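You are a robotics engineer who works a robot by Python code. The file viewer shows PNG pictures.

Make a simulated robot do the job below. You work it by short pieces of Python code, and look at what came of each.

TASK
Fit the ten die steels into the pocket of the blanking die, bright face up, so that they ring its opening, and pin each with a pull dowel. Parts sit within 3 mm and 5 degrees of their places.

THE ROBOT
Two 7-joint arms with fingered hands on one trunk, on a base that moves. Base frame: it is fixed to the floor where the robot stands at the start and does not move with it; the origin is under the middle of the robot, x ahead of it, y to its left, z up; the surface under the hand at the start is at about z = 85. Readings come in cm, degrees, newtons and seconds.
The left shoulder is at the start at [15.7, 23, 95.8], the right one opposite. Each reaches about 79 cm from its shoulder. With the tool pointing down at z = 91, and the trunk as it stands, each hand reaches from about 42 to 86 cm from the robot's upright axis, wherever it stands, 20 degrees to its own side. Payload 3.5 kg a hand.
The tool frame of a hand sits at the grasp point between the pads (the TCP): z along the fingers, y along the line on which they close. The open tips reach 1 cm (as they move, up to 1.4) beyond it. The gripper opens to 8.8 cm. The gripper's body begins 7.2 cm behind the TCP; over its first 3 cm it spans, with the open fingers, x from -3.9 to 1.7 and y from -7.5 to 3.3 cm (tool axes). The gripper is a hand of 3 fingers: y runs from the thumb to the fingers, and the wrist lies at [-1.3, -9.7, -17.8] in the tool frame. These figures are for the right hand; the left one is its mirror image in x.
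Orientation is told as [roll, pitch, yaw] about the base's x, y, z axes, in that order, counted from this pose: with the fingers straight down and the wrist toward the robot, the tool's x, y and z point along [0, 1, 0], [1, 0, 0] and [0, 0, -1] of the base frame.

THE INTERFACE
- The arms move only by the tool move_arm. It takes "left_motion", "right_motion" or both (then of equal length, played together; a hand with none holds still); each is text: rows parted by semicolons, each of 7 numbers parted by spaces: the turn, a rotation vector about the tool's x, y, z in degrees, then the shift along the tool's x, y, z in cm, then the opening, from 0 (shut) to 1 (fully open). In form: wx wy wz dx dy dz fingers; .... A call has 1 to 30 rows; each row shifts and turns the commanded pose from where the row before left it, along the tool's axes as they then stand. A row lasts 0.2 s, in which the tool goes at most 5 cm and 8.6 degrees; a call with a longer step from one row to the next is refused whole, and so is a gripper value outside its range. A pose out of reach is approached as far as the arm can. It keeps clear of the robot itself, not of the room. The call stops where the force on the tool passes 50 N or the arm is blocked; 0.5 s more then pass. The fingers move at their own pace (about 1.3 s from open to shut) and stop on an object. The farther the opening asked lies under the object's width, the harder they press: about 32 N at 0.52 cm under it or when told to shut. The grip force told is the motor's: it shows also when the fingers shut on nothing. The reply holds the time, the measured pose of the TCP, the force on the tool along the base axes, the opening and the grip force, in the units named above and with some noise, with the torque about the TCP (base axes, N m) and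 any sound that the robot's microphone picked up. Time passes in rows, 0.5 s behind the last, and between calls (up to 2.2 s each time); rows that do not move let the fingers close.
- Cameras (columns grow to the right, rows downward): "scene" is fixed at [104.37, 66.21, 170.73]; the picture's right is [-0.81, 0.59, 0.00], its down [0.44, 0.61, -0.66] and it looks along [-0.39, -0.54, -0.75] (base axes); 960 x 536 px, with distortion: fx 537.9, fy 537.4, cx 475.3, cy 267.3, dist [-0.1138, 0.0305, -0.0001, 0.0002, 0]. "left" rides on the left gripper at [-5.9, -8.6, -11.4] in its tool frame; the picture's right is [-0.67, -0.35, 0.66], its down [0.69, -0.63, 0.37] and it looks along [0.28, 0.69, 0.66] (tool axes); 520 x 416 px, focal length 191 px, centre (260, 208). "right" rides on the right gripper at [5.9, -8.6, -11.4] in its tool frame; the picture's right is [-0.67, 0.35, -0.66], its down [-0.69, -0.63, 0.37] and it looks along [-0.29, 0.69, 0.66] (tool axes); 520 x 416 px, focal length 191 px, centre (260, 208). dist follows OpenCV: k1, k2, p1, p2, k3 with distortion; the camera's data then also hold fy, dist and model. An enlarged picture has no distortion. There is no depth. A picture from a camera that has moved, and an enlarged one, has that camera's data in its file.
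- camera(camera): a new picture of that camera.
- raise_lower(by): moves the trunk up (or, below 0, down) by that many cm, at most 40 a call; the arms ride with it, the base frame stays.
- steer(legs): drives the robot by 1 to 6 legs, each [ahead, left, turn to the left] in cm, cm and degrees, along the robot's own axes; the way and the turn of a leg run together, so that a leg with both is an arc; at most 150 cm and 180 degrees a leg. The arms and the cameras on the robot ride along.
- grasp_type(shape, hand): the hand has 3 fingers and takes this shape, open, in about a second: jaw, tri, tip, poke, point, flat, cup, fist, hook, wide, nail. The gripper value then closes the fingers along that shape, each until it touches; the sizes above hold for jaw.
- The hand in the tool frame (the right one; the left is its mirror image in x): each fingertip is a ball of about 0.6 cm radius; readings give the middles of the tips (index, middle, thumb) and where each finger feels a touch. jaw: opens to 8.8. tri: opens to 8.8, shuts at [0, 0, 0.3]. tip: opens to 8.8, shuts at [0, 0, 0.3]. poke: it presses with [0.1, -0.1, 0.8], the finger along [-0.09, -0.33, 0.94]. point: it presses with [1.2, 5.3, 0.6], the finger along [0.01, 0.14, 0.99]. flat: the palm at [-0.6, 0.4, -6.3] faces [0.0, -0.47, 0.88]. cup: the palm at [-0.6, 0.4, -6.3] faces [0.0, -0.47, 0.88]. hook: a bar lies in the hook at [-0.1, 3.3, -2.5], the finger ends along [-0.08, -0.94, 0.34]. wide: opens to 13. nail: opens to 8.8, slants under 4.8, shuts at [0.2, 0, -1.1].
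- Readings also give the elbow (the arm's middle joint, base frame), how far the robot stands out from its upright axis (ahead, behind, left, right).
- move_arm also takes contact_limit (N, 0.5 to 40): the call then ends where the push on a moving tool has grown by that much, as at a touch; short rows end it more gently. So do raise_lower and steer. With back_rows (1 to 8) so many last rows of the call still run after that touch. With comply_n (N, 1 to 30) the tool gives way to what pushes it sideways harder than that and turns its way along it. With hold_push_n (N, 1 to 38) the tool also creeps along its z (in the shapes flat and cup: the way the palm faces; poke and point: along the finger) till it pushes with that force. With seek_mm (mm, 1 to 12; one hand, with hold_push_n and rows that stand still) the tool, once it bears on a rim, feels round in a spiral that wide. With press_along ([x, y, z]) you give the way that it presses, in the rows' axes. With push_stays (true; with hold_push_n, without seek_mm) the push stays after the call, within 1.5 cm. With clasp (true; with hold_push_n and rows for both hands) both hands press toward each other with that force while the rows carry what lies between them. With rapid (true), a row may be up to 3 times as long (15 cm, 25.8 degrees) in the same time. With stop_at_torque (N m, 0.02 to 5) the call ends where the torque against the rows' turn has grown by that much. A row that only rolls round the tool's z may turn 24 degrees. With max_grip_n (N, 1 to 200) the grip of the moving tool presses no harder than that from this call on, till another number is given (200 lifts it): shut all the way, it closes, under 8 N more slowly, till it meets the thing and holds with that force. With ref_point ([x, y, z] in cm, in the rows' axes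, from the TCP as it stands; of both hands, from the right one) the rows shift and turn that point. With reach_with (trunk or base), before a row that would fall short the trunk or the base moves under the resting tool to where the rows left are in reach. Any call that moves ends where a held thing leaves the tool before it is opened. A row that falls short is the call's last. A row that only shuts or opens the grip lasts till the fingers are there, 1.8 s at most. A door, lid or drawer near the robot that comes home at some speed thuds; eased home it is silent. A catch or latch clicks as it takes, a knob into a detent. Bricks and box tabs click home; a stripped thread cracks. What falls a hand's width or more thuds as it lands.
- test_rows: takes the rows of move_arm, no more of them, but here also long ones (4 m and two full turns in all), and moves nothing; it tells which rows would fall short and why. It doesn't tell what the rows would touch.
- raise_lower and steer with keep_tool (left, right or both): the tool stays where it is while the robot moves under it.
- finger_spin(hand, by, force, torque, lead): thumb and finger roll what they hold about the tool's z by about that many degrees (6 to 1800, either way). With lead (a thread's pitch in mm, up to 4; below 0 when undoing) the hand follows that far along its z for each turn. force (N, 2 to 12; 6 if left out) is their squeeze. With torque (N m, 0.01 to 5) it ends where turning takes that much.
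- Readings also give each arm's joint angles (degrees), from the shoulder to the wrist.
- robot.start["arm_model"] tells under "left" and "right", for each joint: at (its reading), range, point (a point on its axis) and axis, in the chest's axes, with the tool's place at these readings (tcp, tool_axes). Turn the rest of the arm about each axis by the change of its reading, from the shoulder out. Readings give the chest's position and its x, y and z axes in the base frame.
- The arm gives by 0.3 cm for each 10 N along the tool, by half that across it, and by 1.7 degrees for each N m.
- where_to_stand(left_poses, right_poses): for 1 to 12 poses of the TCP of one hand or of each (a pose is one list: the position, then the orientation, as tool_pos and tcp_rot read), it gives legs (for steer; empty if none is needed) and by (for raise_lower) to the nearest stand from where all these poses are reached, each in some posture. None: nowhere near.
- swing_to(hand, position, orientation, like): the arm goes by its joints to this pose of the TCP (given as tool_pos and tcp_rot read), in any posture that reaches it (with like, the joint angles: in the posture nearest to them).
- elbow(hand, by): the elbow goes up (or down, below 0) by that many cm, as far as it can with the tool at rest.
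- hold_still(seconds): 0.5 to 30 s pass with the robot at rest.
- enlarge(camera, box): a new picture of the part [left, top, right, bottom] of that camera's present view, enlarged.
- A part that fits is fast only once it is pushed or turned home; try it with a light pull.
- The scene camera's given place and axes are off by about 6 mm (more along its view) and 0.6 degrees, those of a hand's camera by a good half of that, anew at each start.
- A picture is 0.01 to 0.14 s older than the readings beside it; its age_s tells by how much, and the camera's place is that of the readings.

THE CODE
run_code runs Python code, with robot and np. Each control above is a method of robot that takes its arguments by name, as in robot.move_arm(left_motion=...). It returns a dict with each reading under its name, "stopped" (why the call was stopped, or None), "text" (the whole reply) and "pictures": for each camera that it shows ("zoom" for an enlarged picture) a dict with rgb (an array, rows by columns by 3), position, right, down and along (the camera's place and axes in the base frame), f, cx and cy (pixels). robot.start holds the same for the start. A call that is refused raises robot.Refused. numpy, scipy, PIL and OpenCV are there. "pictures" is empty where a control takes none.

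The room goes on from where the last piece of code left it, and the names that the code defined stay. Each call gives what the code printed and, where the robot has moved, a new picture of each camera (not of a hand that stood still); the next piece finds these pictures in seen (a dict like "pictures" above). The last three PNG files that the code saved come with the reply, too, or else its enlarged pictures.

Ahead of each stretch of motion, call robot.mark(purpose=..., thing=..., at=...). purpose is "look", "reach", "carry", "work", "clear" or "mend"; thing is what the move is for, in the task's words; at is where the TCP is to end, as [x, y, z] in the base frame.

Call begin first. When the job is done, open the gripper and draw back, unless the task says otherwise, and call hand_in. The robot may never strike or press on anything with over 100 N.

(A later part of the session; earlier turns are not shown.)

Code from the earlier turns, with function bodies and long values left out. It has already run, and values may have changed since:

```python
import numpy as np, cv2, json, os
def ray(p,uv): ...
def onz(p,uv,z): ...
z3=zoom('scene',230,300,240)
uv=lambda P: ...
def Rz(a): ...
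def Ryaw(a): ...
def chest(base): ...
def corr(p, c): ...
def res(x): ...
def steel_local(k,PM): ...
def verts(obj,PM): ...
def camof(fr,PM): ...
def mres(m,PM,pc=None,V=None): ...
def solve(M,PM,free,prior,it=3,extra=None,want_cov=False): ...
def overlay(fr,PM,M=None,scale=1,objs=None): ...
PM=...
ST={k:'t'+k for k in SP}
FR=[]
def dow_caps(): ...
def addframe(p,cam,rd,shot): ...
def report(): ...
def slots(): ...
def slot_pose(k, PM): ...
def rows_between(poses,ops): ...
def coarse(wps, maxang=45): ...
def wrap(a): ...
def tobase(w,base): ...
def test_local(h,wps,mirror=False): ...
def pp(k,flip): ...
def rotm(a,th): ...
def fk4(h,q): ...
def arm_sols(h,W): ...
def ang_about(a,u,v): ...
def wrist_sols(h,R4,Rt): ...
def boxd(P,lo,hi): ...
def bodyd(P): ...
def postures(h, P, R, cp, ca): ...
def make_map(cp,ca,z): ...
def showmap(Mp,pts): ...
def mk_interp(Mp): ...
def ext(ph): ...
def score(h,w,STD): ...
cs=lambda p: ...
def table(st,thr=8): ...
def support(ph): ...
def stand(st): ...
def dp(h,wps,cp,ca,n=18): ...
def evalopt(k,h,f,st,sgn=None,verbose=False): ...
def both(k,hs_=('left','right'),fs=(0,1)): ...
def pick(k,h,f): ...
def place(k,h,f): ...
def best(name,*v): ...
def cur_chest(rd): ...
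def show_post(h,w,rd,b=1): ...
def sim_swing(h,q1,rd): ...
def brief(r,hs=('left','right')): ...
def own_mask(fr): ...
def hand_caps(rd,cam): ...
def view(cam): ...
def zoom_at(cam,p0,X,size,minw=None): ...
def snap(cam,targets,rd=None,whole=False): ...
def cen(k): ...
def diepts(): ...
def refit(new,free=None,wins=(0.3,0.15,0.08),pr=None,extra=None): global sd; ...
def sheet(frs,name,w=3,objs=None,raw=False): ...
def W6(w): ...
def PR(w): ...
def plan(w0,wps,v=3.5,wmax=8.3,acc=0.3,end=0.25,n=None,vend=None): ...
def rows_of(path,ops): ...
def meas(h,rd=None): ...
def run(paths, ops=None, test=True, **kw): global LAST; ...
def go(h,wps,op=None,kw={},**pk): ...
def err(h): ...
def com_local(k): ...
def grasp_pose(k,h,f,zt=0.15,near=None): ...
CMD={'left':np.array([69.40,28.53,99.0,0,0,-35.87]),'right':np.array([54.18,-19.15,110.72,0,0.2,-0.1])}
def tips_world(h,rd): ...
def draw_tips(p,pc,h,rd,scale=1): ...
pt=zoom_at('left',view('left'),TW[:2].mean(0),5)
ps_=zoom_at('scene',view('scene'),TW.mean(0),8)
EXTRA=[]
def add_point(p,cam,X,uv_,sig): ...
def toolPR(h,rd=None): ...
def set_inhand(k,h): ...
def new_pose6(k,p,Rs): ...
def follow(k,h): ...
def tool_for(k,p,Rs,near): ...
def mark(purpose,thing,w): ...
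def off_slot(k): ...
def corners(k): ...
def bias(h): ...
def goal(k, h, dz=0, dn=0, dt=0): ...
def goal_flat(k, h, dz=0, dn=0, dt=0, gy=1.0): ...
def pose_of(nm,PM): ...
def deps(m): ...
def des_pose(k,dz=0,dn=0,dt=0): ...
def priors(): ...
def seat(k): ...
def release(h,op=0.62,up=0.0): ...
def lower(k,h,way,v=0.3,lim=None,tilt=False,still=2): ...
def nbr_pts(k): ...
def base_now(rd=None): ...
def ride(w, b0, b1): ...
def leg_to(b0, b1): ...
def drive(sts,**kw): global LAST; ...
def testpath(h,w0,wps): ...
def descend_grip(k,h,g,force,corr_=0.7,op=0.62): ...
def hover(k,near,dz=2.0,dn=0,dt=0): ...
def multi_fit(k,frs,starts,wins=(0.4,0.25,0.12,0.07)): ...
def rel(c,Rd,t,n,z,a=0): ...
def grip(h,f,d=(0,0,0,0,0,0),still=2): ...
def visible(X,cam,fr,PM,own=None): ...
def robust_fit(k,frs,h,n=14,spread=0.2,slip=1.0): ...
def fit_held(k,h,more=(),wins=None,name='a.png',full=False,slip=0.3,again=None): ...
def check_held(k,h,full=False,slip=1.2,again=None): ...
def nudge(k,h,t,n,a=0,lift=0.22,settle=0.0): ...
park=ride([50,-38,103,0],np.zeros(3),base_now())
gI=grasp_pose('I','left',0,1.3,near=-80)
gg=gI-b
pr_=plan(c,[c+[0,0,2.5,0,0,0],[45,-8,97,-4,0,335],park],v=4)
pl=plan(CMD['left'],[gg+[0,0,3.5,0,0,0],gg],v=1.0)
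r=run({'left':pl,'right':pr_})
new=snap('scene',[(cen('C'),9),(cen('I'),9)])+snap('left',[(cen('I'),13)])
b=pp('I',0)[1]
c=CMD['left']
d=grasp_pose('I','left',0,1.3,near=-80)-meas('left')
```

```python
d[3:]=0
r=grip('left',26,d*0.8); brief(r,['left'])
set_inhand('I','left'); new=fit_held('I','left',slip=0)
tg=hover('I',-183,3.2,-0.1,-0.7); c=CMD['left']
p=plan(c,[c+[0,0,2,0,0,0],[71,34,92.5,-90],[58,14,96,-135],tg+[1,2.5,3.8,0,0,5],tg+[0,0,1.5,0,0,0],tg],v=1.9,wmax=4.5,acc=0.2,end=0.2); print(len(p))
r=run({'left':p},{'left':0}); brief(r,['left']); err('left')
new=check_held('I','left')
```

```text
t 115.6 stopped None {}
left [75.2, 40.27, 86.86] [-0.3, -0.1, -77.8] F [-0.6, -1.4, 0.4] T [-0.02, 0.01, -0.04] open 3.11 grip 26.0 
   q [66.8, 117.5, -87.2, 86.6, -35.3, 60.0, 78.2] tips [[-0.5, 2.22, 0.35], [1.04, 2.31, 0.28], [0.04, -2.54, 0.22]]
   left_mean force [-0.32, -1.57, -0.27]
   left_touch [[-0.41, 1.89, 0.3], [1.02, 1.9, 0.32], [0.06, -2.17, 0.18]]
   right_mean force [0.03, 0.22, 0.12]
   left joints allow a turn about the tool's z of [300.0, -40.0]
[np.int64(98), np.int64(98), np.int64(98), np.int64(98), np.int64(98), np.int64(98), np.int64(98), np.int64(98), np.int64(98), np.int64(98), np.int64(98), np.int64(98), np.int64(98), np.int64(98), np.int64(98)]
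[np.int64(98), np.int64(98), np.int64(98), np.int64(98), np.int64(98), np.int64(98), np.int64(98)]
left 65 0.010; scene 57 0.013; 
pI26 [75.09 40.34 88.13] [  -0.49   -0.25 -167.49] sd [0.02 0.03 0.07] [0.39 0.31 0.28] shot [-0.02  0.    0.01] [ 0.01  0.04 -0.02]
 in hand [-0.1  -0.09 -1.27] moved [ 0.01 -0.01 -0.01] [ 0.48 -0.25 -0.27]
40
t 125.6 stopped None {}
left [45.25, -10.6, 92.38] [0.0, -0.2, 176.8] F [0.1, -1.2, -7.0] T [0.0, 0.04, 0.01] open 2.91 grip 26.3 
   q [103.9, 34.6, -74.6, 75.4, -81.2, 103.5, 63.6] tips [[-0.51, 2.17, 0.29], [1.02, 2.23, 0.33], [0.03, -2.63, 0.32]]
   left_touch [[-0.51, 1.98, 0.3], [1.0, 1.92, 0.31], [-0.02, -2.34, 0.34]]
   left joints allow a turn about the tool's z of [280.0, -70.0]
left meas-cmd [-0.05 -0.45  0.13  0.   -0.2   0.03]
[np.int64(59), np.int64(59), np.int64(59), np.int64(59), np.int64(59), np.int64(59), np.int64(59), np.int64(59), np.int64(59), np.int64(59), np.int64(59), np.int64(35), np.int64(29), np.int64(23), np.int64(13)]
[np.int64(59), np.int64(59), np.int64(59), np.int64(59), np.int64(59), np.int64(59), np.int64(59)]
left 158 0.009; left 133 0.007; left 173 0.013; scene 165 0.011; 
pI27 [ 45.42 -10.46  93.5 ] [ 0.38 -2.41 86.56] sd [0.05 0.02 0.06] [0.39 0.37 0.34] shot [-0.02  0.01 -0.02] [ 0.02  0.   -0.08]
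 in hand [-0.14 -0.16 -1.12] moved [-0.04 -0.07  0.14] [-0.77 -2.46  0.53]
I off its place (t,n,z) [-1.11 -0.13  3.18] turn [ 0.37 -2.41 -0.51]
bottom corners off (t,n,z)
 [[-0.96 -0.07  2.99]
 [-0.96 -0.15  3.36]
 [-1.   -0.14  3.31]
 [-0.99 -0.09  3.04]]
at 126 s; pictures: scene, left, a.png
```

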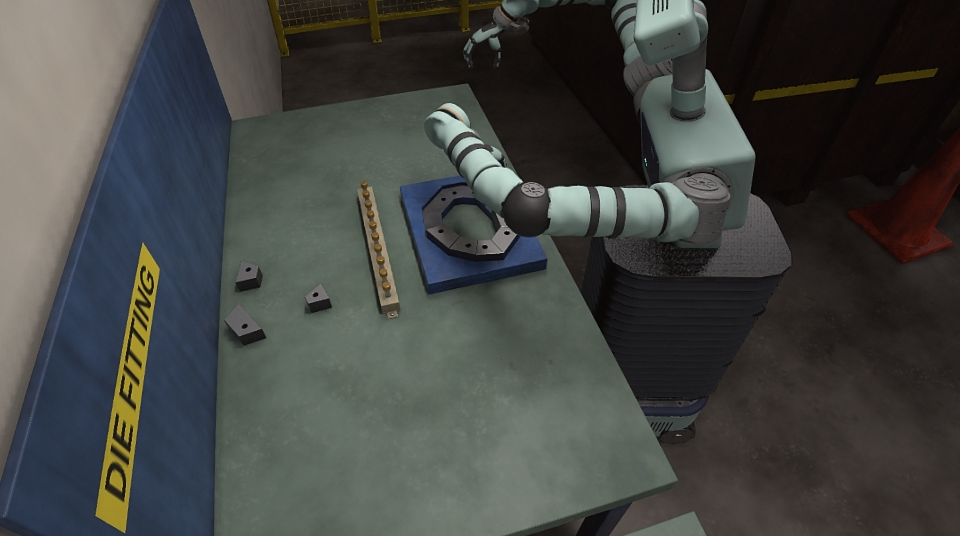

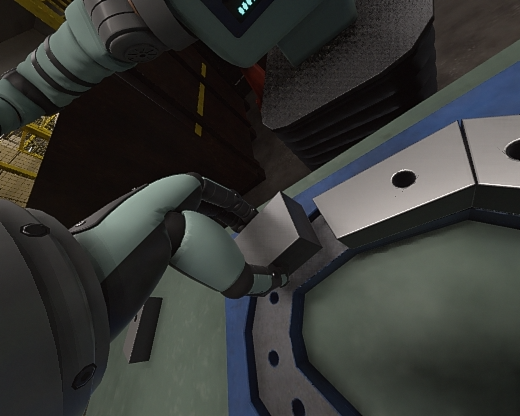

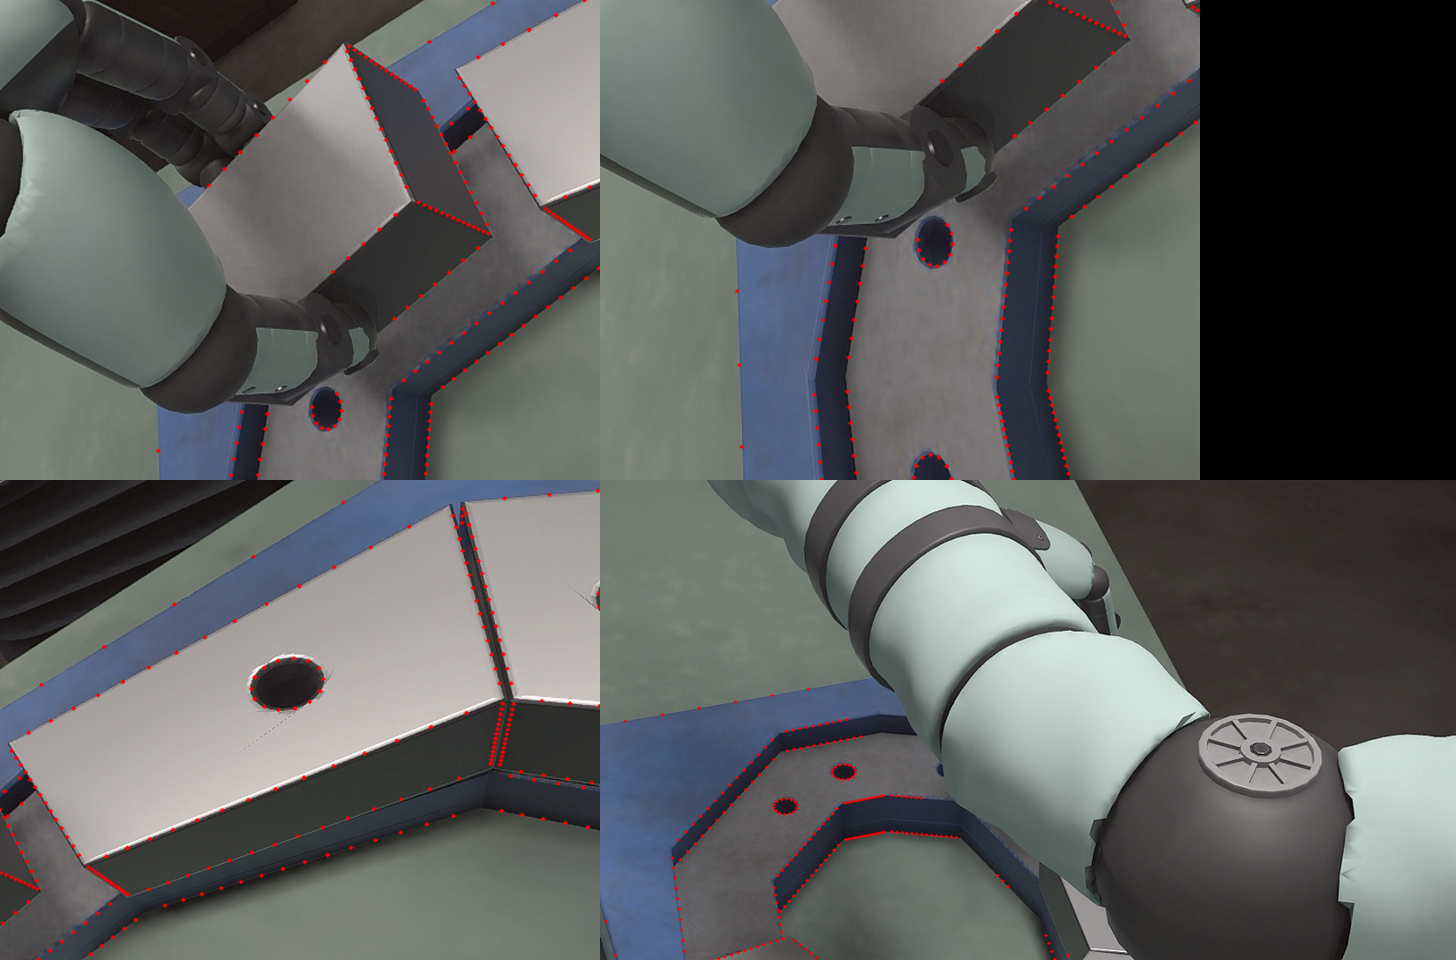

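```python
r=lower('I','left',[(2.2,-0.15,-0.45),(1.3,-0.16,-0.25),(0.4,-0.1,-0.1),(0.15,0.0,0.0),(-0.22,0.02,0.02)],tilt=True,v=0.35)
new=check_held('I','left',slip=0.1)
```

```text
t 128.7 stopped None {}
left [44.99, -9.42, 89.45] [2.5, 0.0, 177.1] F [2.8, -2.9, 2.5] T [0.07, 0.18, 0.1] open 2.96 grip 26.3 
   q [99.2, 37.0, -73.9, 81.2, -82.1, 97.0, 66.3] tips [[-0.52, 2.12, 0.34], [0.87, 2.07, 0.26], [0.08, -2.72, 0.27]]
   left_mean force [2.33, -3.41, 2.82]
   left_touch [[-0.56, 1.86, 0.65], [0.88, 1.81, 0.29], [-0.01, -2.27, 0.1]]
   right_mean force [-0.12, 0.54, -0.29]
   left joints allow a turn about the tool's z of [280.0, -70.0]
left meas-cmd [-0.22 -0.35  0.61  0.09 -0.37 -0.19]
[np.int64(38), np.int64(37), np.int64(37), np.int64(37), np.int64(37), np.int64(37), np.int64(37), np.int64(36), np.int64(36), np.int64(36), np.int64(36), np.int64(36), np.int64(36), np.int64(35), np.int64(11)]
[np.int64(37), np.int64(37), np.int64(36), np.int64(36), np.int64(32), np.int64(31), np.int64(30)]
left 126 0.007; left 127 0.007; left 186 0.010; scene 202 0.010; 
pI28 [45.38 -9.32 90.54] [-0.18  1.31 87.48] sd [0.03 0.02 0.05] [0.33 0.67 0.37] shot [-0.    0.04 -0.08] [ 0.1  -0.01 -0.12]
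 in hand [-0.07 -0.38 -1.09] moved [ 0.08 -0.22  0.03] [ 0.38  1.22 -0.6 ]
I off its place (t,n,z) [ 0.03 -0.03  0.22] turn [-0.18  1.31  0.4 ]
bottom corners off (t,n,z)
 [[-0.06 -0.08  0.33]
 [-0.06 -0.01  0.13]
 [-0.03 -0.02  0.16]
 [-0.03 -0.06  0.3 ]]
at 129 s; pictures: scene, left, a.png
```

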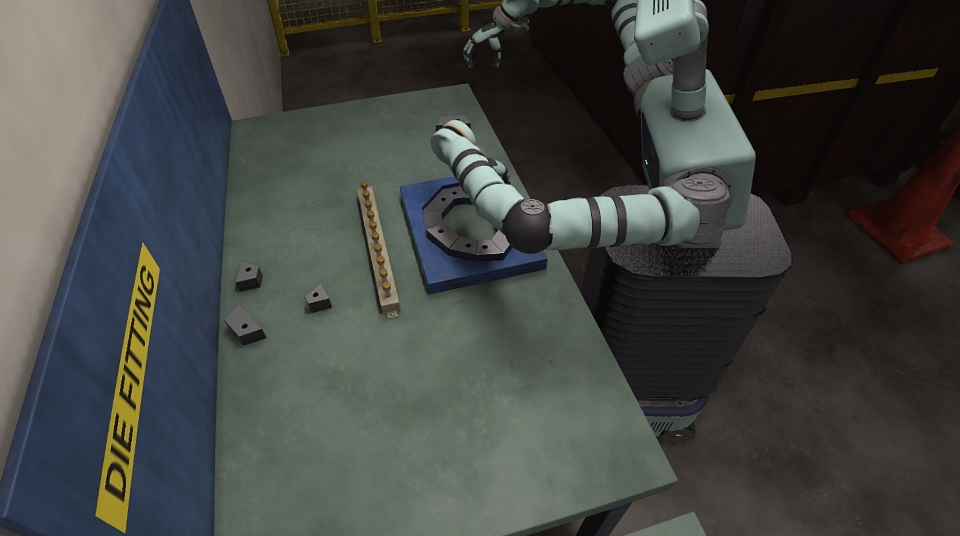

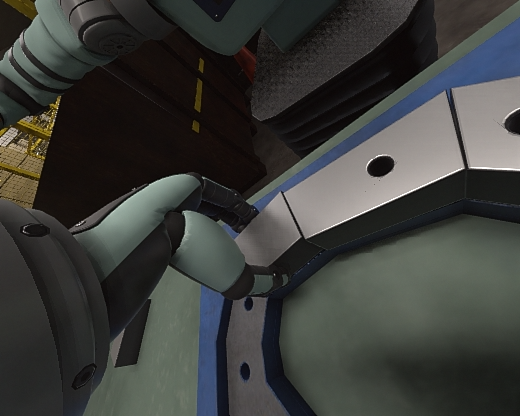

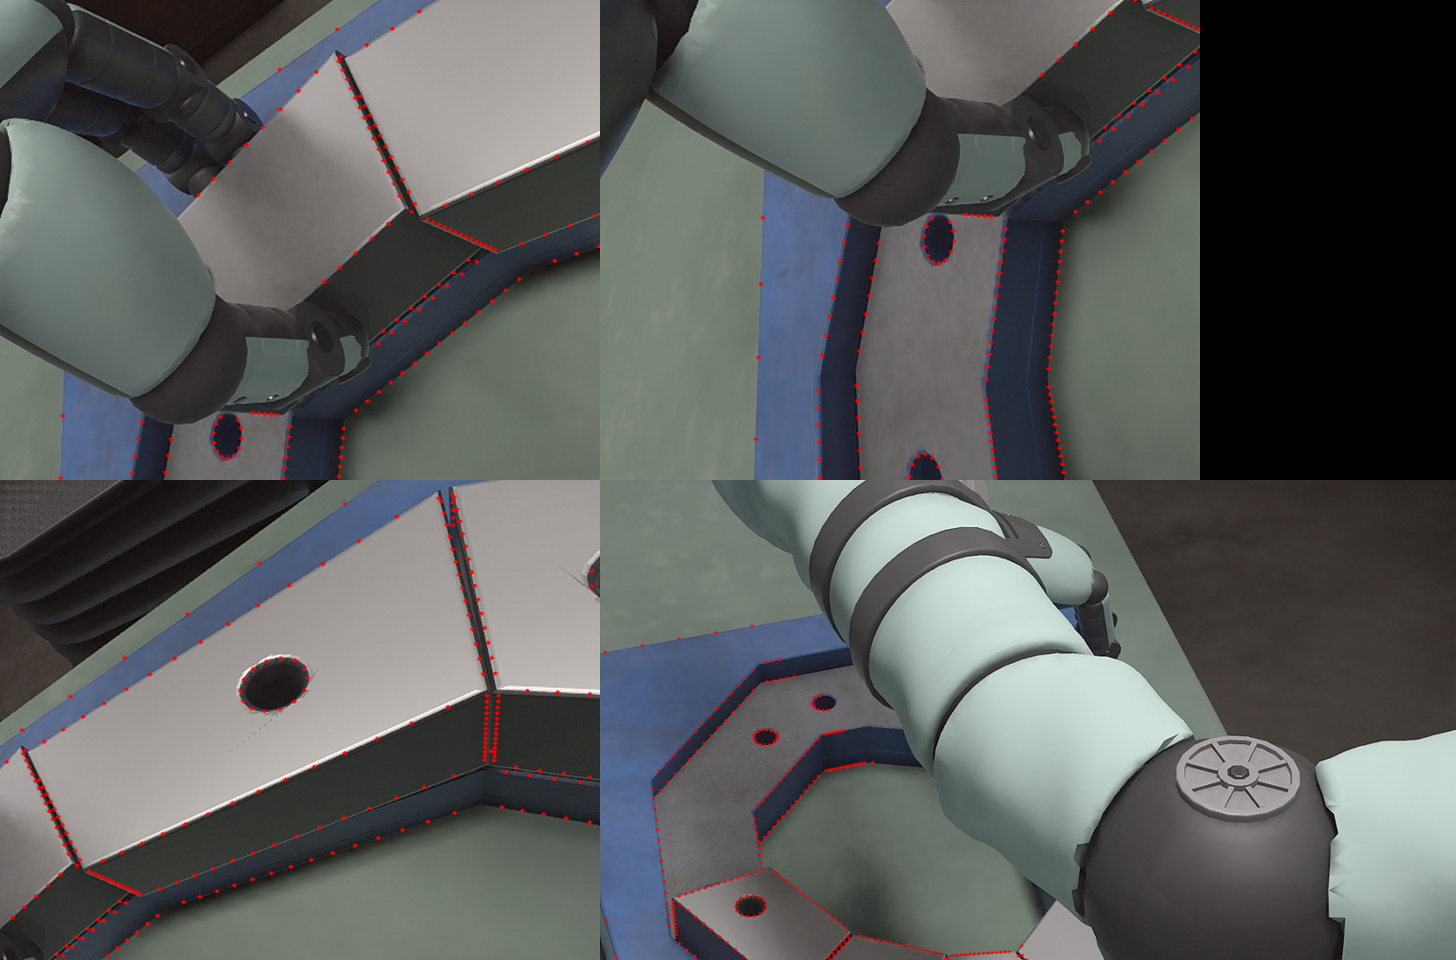

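```python
def soft_release(h,d=(0,0,0),op=0.6):
    c=CMD[h]; c1=c+np.r_[d,0,0,0]; mark('clear','die steel',c+[0,0,5,0,0,0])
    return run({h:np.array([c,c1,c1,c1,c1,c1])},{h:[0,0,0,op,op]},test=False,max_grip_n=3)
r=soft_release('left',(0.08,-0.06,0.25)); brief(r,['left'])
seat('I'); new=snap('left',[(cen('I'),11)]+nbr_pts('I')); refit(new,free=[ST['I'],ST['C'],'n%d'%new[0]['shot']]); [off_slot(k) for k in 'IC']; sheet(new,'a.png')
```

```text
t 131.0 stopped None {}
left [44.98, -9.48, 89.29] [2.5, 0.1, 177.1] F [-0.1, -0.5, 2.8] T [0.0, 0.09, 0.02] open 5.51 grip 0.0 
   q [99.3, 36.9, -74.1, 81.0, -82.2, 97.0, 66.1] tips [[-0.5, 3.71, 0.28], [0.82, 3.22, 0.31], [-0.02, -3.37, 0.28]]
   left_mean force [0.83, -0.08, 2.12]
   left_touch [[-0.83, 4.06, 0.86], [0.58, 3.12, 0.95], None]
   right_mean force [-0.05, -0.01, 0.03]
   left joints allow a turn about the tool's z of [280.0, -70.0]
left 79 0.015; left 99 0.008; left 137 0.022; 
I off its place (t,n,z) [ 0.16 -0.11  0.  ] turn [ 0.    0.   -0.37]
C off its place (t,n,z) [ 0.07 -0.1   0.  ] turn [0.   0.   1.18]
at 131 s; pictures: scene, left, a.png
```

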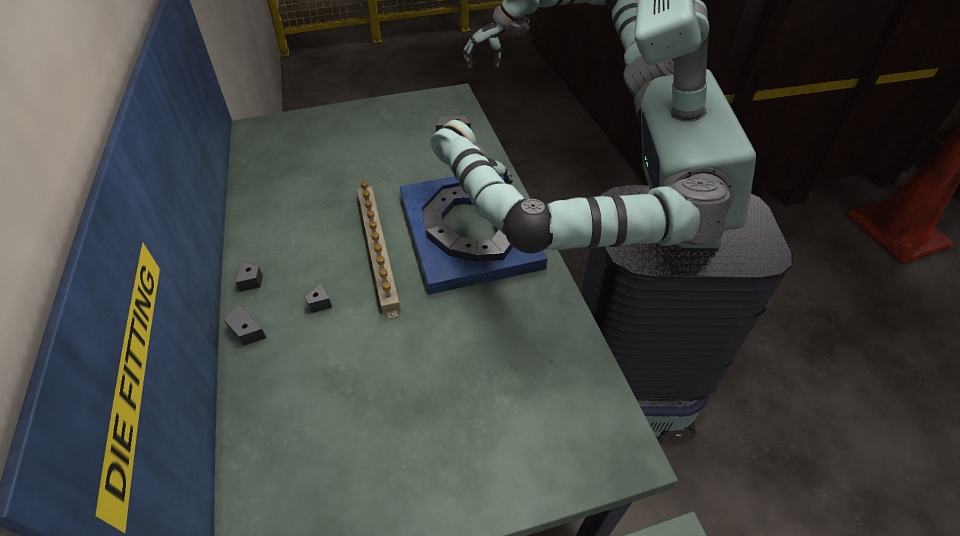

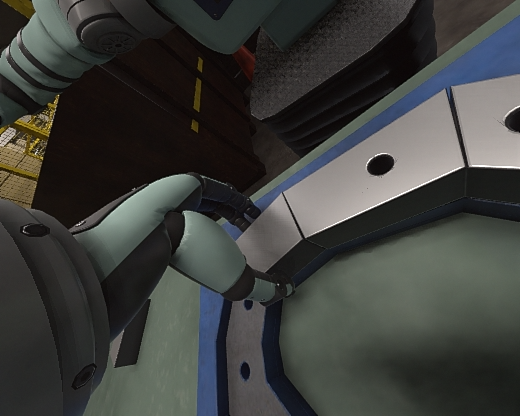

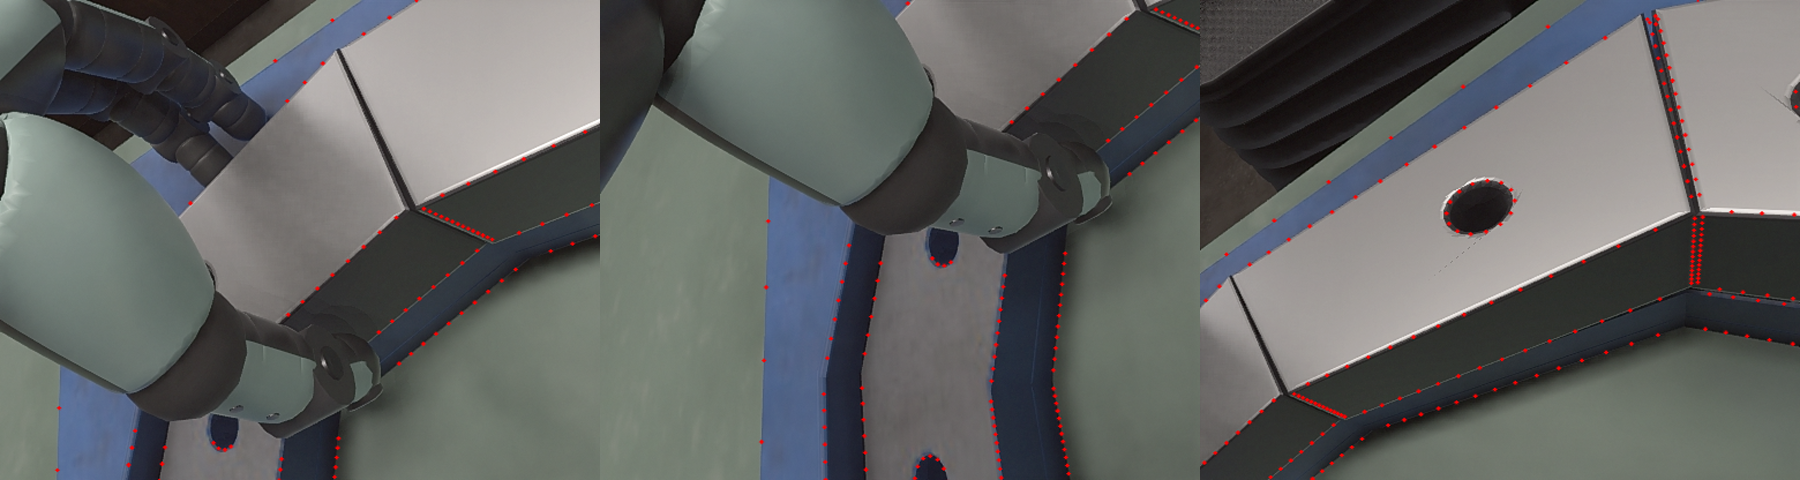

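```python
rdH=[fr for fr in FR if fr['cam']=='left' and abs(fr['rd']['left_opening']-5.53)<0.01][0]['rd']
P,R=toolPR('left',rdH)
def on_plane(pc,px,x):
    o=R.T@(pc['position']-P); d=R.T@ray(pc,px)[0]; return o+d*(x-o[0])/d[0]
pc=corr(pt,PM['c_left'])
for x in (-1.1,-1.3,-1.5): print('index PIP',on_plane(pc,np.array([330,55])/2,x),'DIP',on_plane(pc,np.array([530,195])/2,x))
pc=corr(ps_,PM['c_scene'])
for x in (1.5,1.7,1.9): print('middle PIP',on_plane(pc,(np.array([315,233])+[400,250])/2,x),'outer',on_plane(pc,(np.array([271,228])+[400,250])/2,x),'DIP',on_plane(pc,(np.array([345,318])+[400,250])/2,x))
print('wall',uv(onz(cs(z3),[(474,0),(459,270),(445,537)],PM['zt'][0])))
for k in 'DEF': print(k,uv(PM['t'+k]),uv(verts('t'+k,PM)[:4]).round(2).tolist(),com_local(k))
cpG,caG=chest(stand((14,36,-70)))
for st in [(14,36,-70),(14,34,-68),(13.5,32,-65),(15,40,-75)]:
    cp,ca=chest(stand(st)); out=[]
    for k,f in (('F',1),('E',1)):
        e=evalopt(k,'left',f,st); out.append('%s %d b%d'%(k,e[0],e[1]))
    a=pp('D',0)[0]; q,mg,cl,E=postures('left',np.array([a[:3]]),Ryaw(a[3])[None],cp,ca)
    print(st,'gap %.1f'%(35.75-st[0]-support(st[2])),out,'D',mg.max(1),score('left',pp('E',1)[0],np.array([st],float)),score('left',pp('F',1)[0],np.array([st],float)))
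```

```text
index PIP [-1.1   4.52 -2.6 ] DIP [-1.1   4.11 -0.75]
index PIP [-1.3   4.   -2.95] DIP [-1.3   3.6  -1.17]
index PIP [-1.5   3.47 -3.3 ] DIP [-1.5   3.09 -1.6 ]
middle PIP [ 1.5   4.91 -3.02] outer [ 1.5   5.55 -3.15] DIP [ 1.5   4.44 -0.69]
middle PIP [ 1.7   4.92 -3.34] outer [ 1.7   5.56 -3.46] DIP [ 1.7   4.45 -1.02]
middle PIP [ 1.9   4.92 -3.65] outer [ 1.9   5.56 -3.78] DIP [ 1.9   4.45 -1.35]
wall [[108.05  -3.83]
 [108.03  18.27]
 [107.98  35.62]]
D [[101.4   14.68]] [[103.85, 16.82], [102.77, 10.87], [99.11, 13.43], [99.69, 16.64]] [0.26 0.2 ]
E [[102.73  27.51]] [[103.21, 22.82], [98.65, 30.32], [103.0, 30.99], [105.94, 26.15]] [0.07 0.15]
F [[87.78 25.  ]] [[86.56, 21.84], [85.34, 26.21], [89.48, 26.49], [90.0, 24.6]] [-0.25  0.27]
(14, 36, -70) gap 2.4 ['F 9 b1', 'E 19 b1'] D [[35.89 24.26]] [[34.34 34.34]] [[22.74 22.74]]
(14, 34, -68) gap 2.1 ['F 9 b1', 'E 19 b1'] D [[37.81 24.58]] [[35.91 35.69]] [[22.72 22.72]]
(13.5, 32, -65) gap 2.1 ['F 9 b1', 'E 19 b1'] D [[36.31 22.41]] [[33.36 33.01]] [[24.84 24.83]]
(15, 40, -75) gap 2.3 ['F 8 b1', 'E 17 b1'] D [[36.67 27.06]] [[35.42 35.08]] [[20.51 20.51]]
at 131 s; pictures: none, as the robot has not moved
```

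```python
def anchor(h):
    b=bias(h); CMD[h][:2]+=b[:2]*0.85; CMD[h][5]+=b[5]*0.7
stG=(14,35,-69); bG=np.array(stand(stG)); b0=base_now(); lg=leg_to(b0,bG); print(lg)
for t in np.linspace(0.2,1,5):
    th=np.radians(lg[2])*t; V=np.array([[np.sin(th),-(1-np.cos(th))],[1-np.cos(th),np.sin(th)]])/th; P_=b0[:2]+Rz(b0[2])[:2,:2]@(V@np.array(lg[:2])*t); hh=b0[2]+np.degrees(th)+20
    print(uv(P_)[0],round(hh),'gap %.1f'%(35.75-uv(P_)[0,0]-support(hh)))
anchor('left')
gF=grasp_pose('F','left',1,1.0,near=-364); pre=ride(gF+[0,0,11,0,0,0],bG,b0); print(gF,pre,CMD['left'])
c=CMD['left']; mark('reach','die steel',gF)
p=plan(c,[c+[0,0,2.5,0,0,0],[49,-2,97,1,0,-192],[64,20,98,-245],pre],v=4.2); print(len(p))
r=run({'left':p},{'left':[0.6]*5+[0.6]}); brief(r,['left'])
for k in 'ICH': seat(k)
new=snap('scene',[(cen('I'),9),(cen('J'),9)]); refit(new,extra=EXTRA); [off_slot(k) for k in 'ICHJBG']; sheet(new,'a.png')
```

```text
[0.5916165537366534, 18.8276185406481, -51.2]
[ 2.65 25.58] -28 gap 10.3
[ 4.8  28.67] -38 gap 8.2
[ 7.47 31.32] -49 gap 6.4
[10.57 33.45] -59 gap 4.4
[14. 35.] -69 gap 2.2
[  91.02   -6.74   87.11    0.      0.   -364.39] [  77.04   49.98   98.11    0.      0.   -313.19] [  45.03   -9.43   89.09    2.41    0.37 -182.84]
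22
t 136.3 stopped None {}
left [77.17, 49.75, 97.9] [0.1, 0.3, 46.8] F [-0.1, 0.0, 0.6] T [0.0, -0.02, -0.02] open 5.34 grip 0.1 
   q [121.1, 127.7, -105.7, 103.1, -149.4, 107.0, -131.5] tips [[-0.52, 3.21, 0.27], [0.92, 3.28, 0.41], [-0.02, -3.37, 0.28]]
   left joints allow a turn about the tool's z of [40.0, -120.0]
scene 526 0.010; scene 474 0.011; 
I off its place (t,n,z) [-0.04 -0.11  0.  ] turn [ 0.    0.   -0.13]
C off its place (t,n,z) [ 0.03 -0.09  0.  ] turn [0.   0.   1.67]
H off its place (t,n,z) [-0.02  0.01  0.  ] turn [0.   0.   0.13]
J off its place (t,n,z) [-0.    0.01  0.  ] turn [0.   0.   0.52]
B off its place (t,n,z) [-0.04 -0.01  0.  ] turn [0.   0.   0.51]
G off its place (t,n,z) [ 0.04 -0.09  0.  ] turn [ 0.    0.   -0.19]
at 136 s; pictures: scene, left, a.png
```

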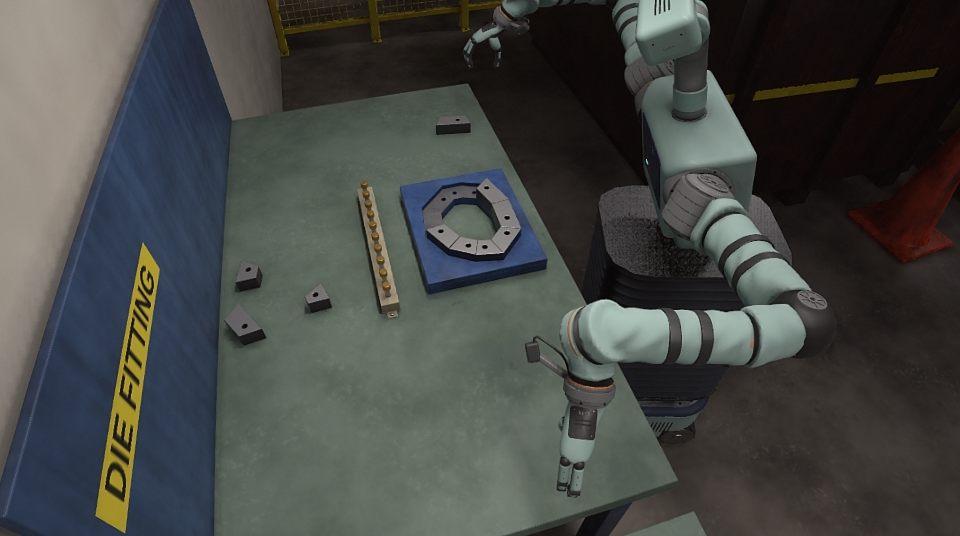

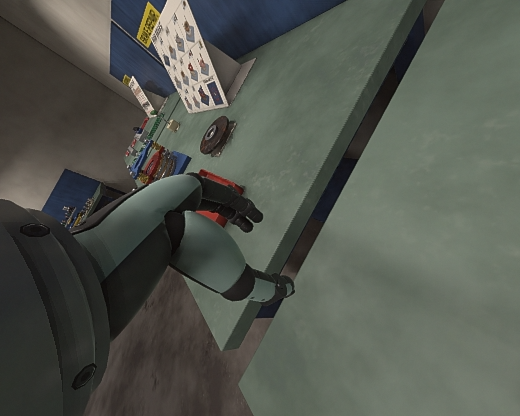

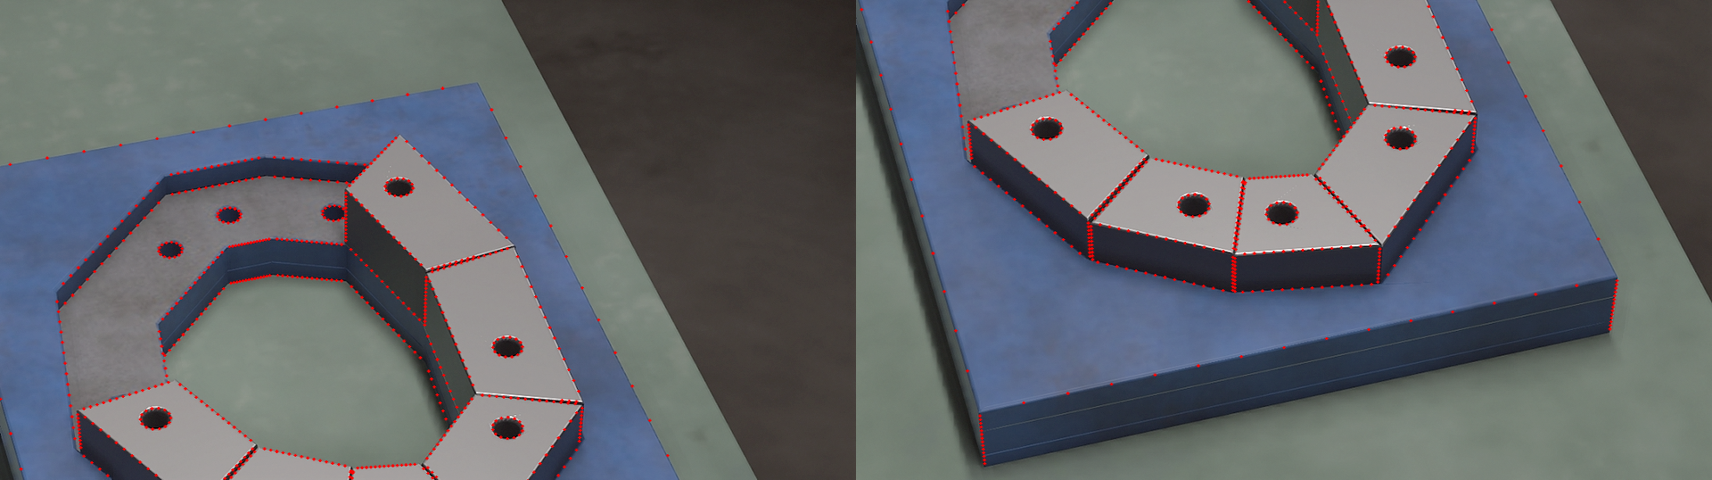

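```python
r=drive([stG]); brief(r); anchor('left'); anchor('right')
new=snap('left',[(cen('F'),10),(cen('E'),13),(cen('D'),12)]); refit(new,extra=EXTRA); sheet(new,'a.png')
gF=grasp_pose('F','left',1,1.0,near=-364); print(gF); b=pp('F',1)[1]; print(b)
testpath('left',CMD['left'],[gF,gF+[0,0,3,0,0,0],[82,-10,97,-350],[63,-17,97,-310],[b[0],b[1],95,b[3]-360],[b[0],b[1],89.3,b[3]-360]])
```

```text
left meas-pred [ 0.18 -0.23 -0.19  0.1   0.4   0.09]
right meas-pred [ 0.03 -0.49  0.01  0.    0.2   0.  ]
legs [[0.6, 18.8, -51.2]] stand [14.06 35.26] -69.1 gap 2.2
t 139.1 stopped None {}
left [91.29, -6.86, 97.92] [0.1, 0.4, -4.4] F [0.2, -0.1, 0.8] T [-0.03, 0.0, 0.0] open 5.34 grip 0.0 
   q [121.1, 127.7, -105.7, 103.2, -149.4, 107.0, -131.5] tips [[-0.52, 3.21, 0.27], [0.92, 3.28, 0.41], [-0.02, -3.37, 0.28]]
right [-11.91, -22.75, 103.01] [0.0, 0.2, -89.1] F [0.8, 0.1, 0.3] T [0.01, -0.01, -0.01] open 5.28 grip 0.1 
   q [142.9, 108.0, -116.1, 114.9, -111.0, 74.1, -165.6] tips [[0.48, 3.29, 0.3], [-0.95, 3.22, 0.34], [0.03, -3.4, 0.27]]
left 109 0.017; left 91 0.013; left 141 0.021; 
[  91.02   -6.76   87.11    0.      0.   -364.25]
[np.float64(49.97597491973226), np.float64(-17.296220739791522), 90, np.float64(71.09005849412938)]
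23 1 every row is in reach
at 139 s; pictures: scene, right, left, a.png
```

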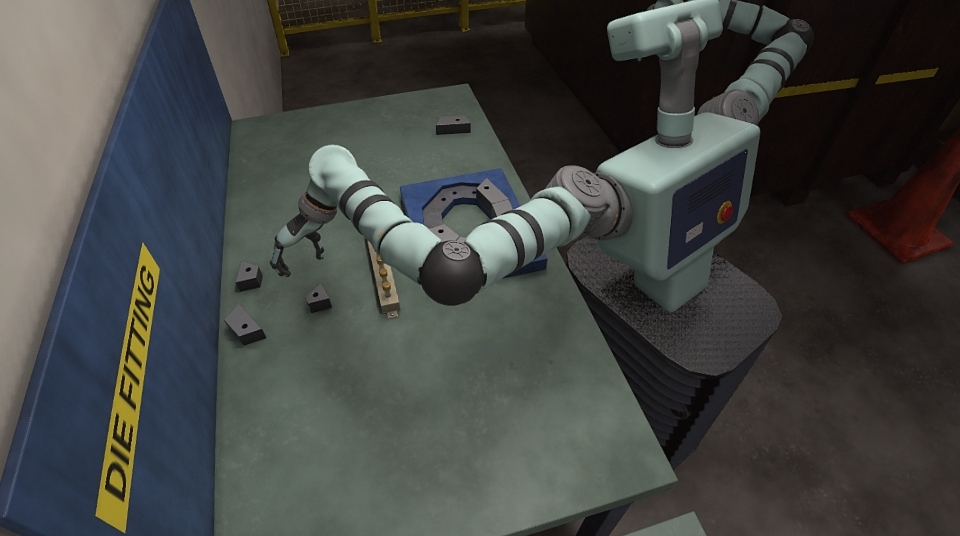

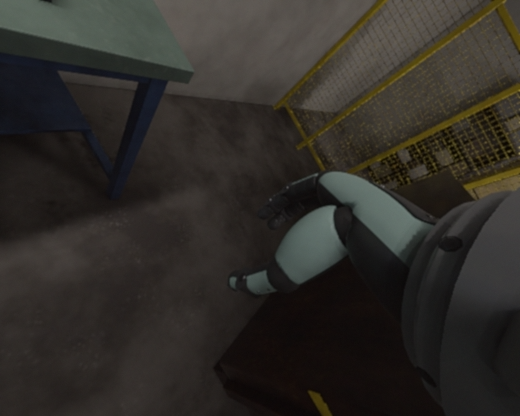

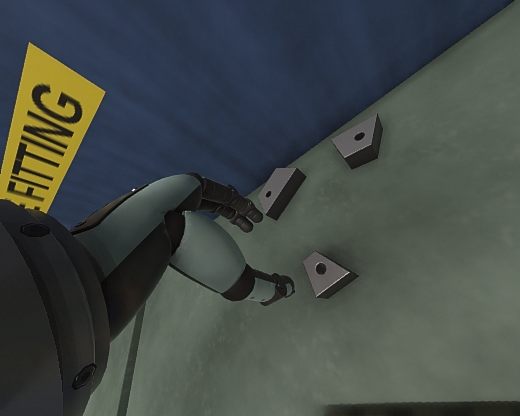

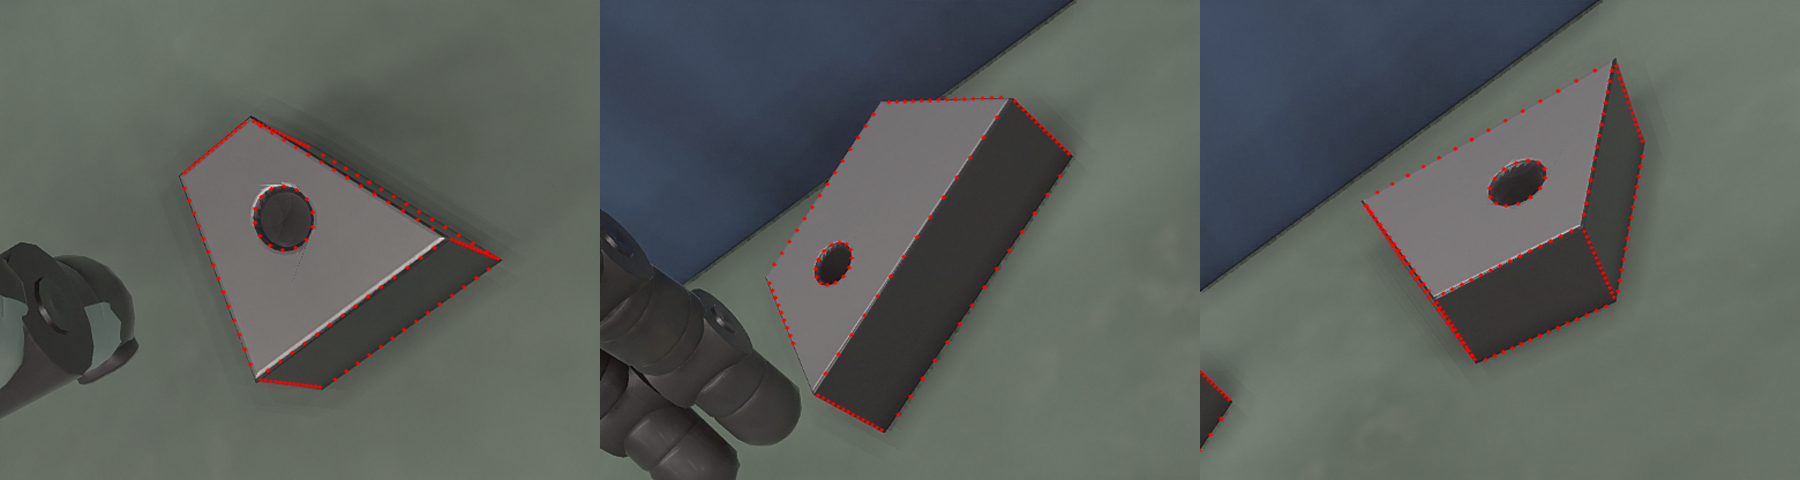

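```python
print('wall from the hand camera',uv(onz(camof(new[1],PM),np.array([(1075-600,0),(700-600,273)])*416/480,85.0)),uv(onz(camof(new[2],PM),np.array([(1602-1200,0),(0,291)])*416/480,85.0)))
g=gF.copy(); g[2]+=0.15; g[4]=0
r=go('left',[g+[0,0,3.5,0,0,0],g],op=0.58,v=2.2); brief(r,['left']); err('left')
def rel_tips(k,h):
    # fingertips in the steel's frame, through the hand camera's corrected place
    fr=[f for f in FR if f['cam']==h][-1]; pn=corr(fr['p'],PM['c_'+h]); pc=camof(fr,PM)
    A=np.c_[pn['right'],pn['down'],pn['along']]; B=np.c_[pc['right'],pc['down'],pc['along']]
    T=(tips_world(h,fr['rd'])-pn['position'])@A@B.T+pc['position']; p,R=pose_of(ST[k],PM); o=(T-p)@R; print('tips in steel frame',o.round(2).tolist()); return o
new=snap('left',[(cen('F'),10),(cen('E'),13),(cen('D'),12)]); refit(new,free=['n%d'%new[0]['shot']]); o=rel_tips('F','left'); sheet(new,'a.png'); print(steel_local('F',PM)[:4])
```

```text
wall from the hand camera [[108.06  20.99]
 [108.08  35.74]] [[108.03   9.24]
 [108.11  22.3 ]]
t 141.2 stopped None {}
left [91.01, -6.93, 87.01] [0.1, 0.4, -4.4] F [0.0, 0.5, -1.0] T [0.0, -0.04, -0.05] open 5.1 grip 0.0 
   q [111.9, 124.0, -118.9, 105.9, -143.8, 83.8, -106.6] tips [[-0.45, 3.09, 0.27], [0.9, 3.18, 0.38], [-0.01, -3.2, 0.31]]
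   left joints allow a turn about the tool's z of [50.0, -330.0]
left meas-cmd [-0.01 -0.17 -0.25  0.1   0.4  -0.15]
left 68 0.012; left 76 0.011; left 151 0.015; 
tips in steel frame [[-0.87, -2.97, -1.38], [0.48, -3.07, -1.49], [-0.4, 3.32, -1.37]]
[[-2.7   2.03  0.  ]
 [ 1.84  2.03  0.  ]
 [ 0.98 -2.03  0.  ]
 [-0.98 -2.03  0.  ]]
at 141 s; pictures: scene, left, a.png
```

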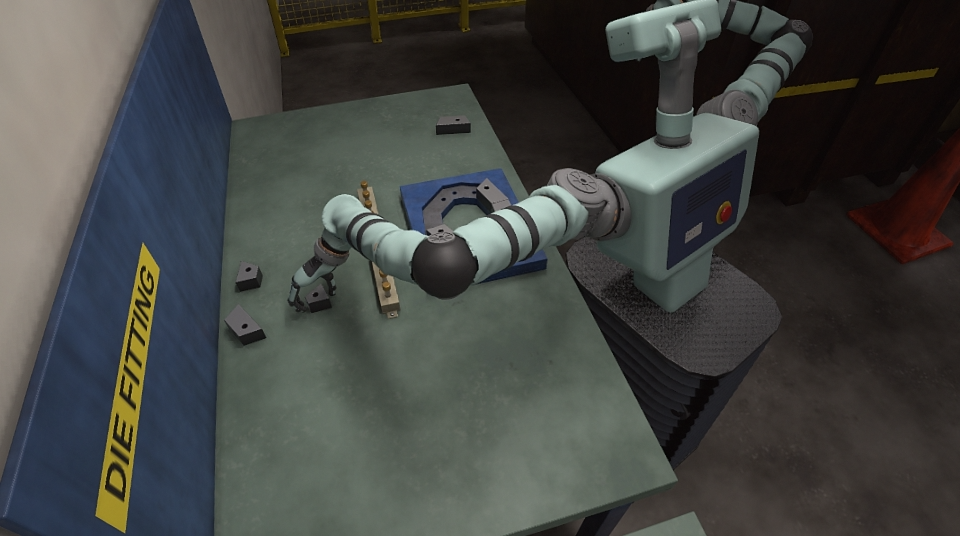

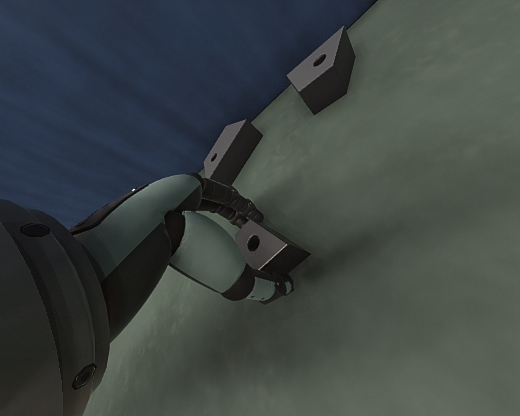

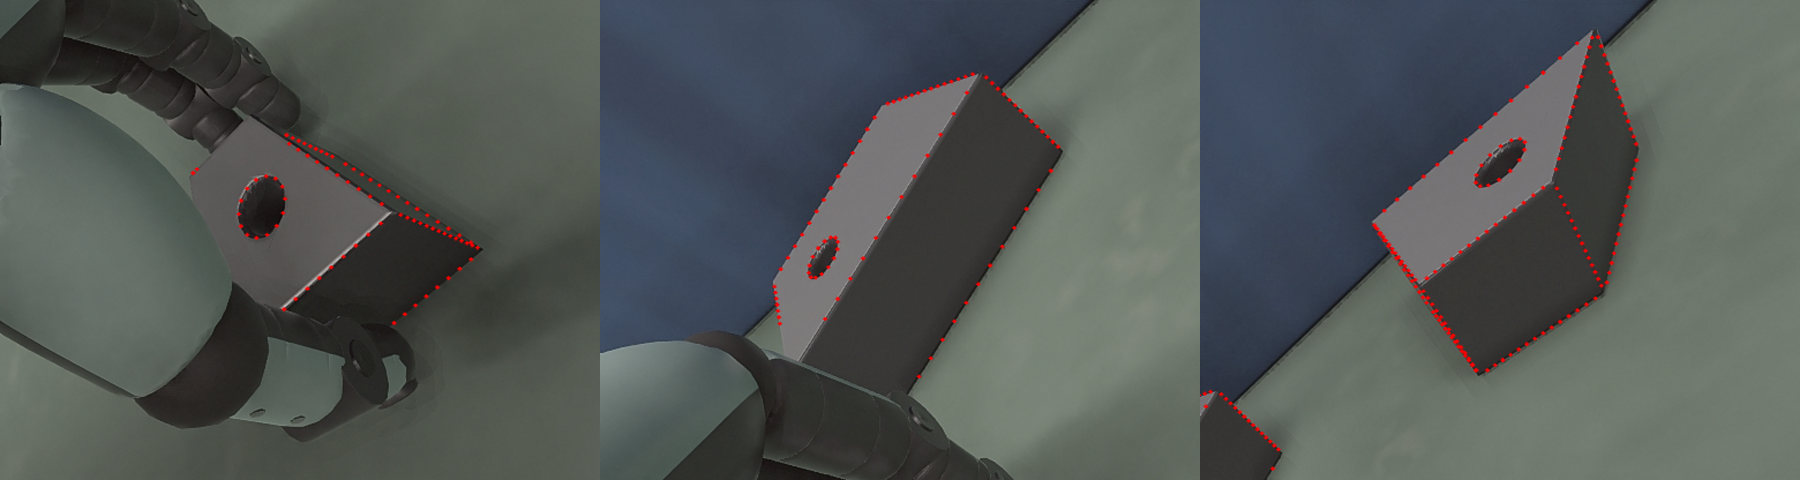

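```python
Rs=pose_of(ST['F'],PM)[1]; d=np.r_[Rs@[0.19,-0.1,0.08],0,0,0]
r=grip('left',16,d); brief(r,['left'])
set_inhand('F','left'); new=fit_held('F','left',more=[(cen('D'),12)],slip=0); o=rel_tips('F','left')
```

```text
t 142.9 stopped None {}
left [91.11, -6.8, 87.1] [0.1, 0.4, -4.4] F [0.8, -0.5, -0.5] T [-0.01, -0.01, -0.01] open 3.44 grip 16.1 
   q [111.8, 124.6, -118.5, 106.0, -143.8, 83.8, -107.2] tips [[-0.53, 2.31, 0.3], [0.94, 2.33, 0.29], [0.0, -2.63, 0.39]]
   left_mean force [-0.38, 0.02, -0.04]
   left_touch [[-0.45, 1.84, 0.25], [0.95, 1.89, 0.31], [0.05, -2.19, 0.27]]
   right_mean force [0.03, -0.04, -0.1]
   left joints allow a turn about the tool's z of [50.0, -330.0]
[np.int64(144), np.int64(143), np.int64(142), np.int64(142), np.int64(141), np.int64(141), np.int64(141), np.int64(141), np.int64(141), np.int64(141), np.int64(141), np.int64(141), np.int64(137), np.int64(135), np.int64(134)]
[np.int64(141), np.int64(141), np.int64(139), np.int64(138), np.int64(136), np.int64(136), np.int64(123)]
left 78 0.014; left 150 0.015; scene 233 0.012; 
pF33 [91.03 -6.54 88.12] [-0.07  0.03 85.86] sd [0.01 0.02 0.02] [0.37 0.34 0.28] shot [ 0.   -0.    0.02] [ 0.06 -0.02  0.04]
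 in hand [ 0.25 -0.11 -1.02] moved [ 0.01 -0.01 -0.01] [-0.07 -0.03 -0.11]
tips in steel frame [[-0.83, -2.43, -1.4], [0.64, -2.46, -1.38], [-0.28, 2.51, -1.44]]
at 143 s; pictures: scene, left, a.png
```

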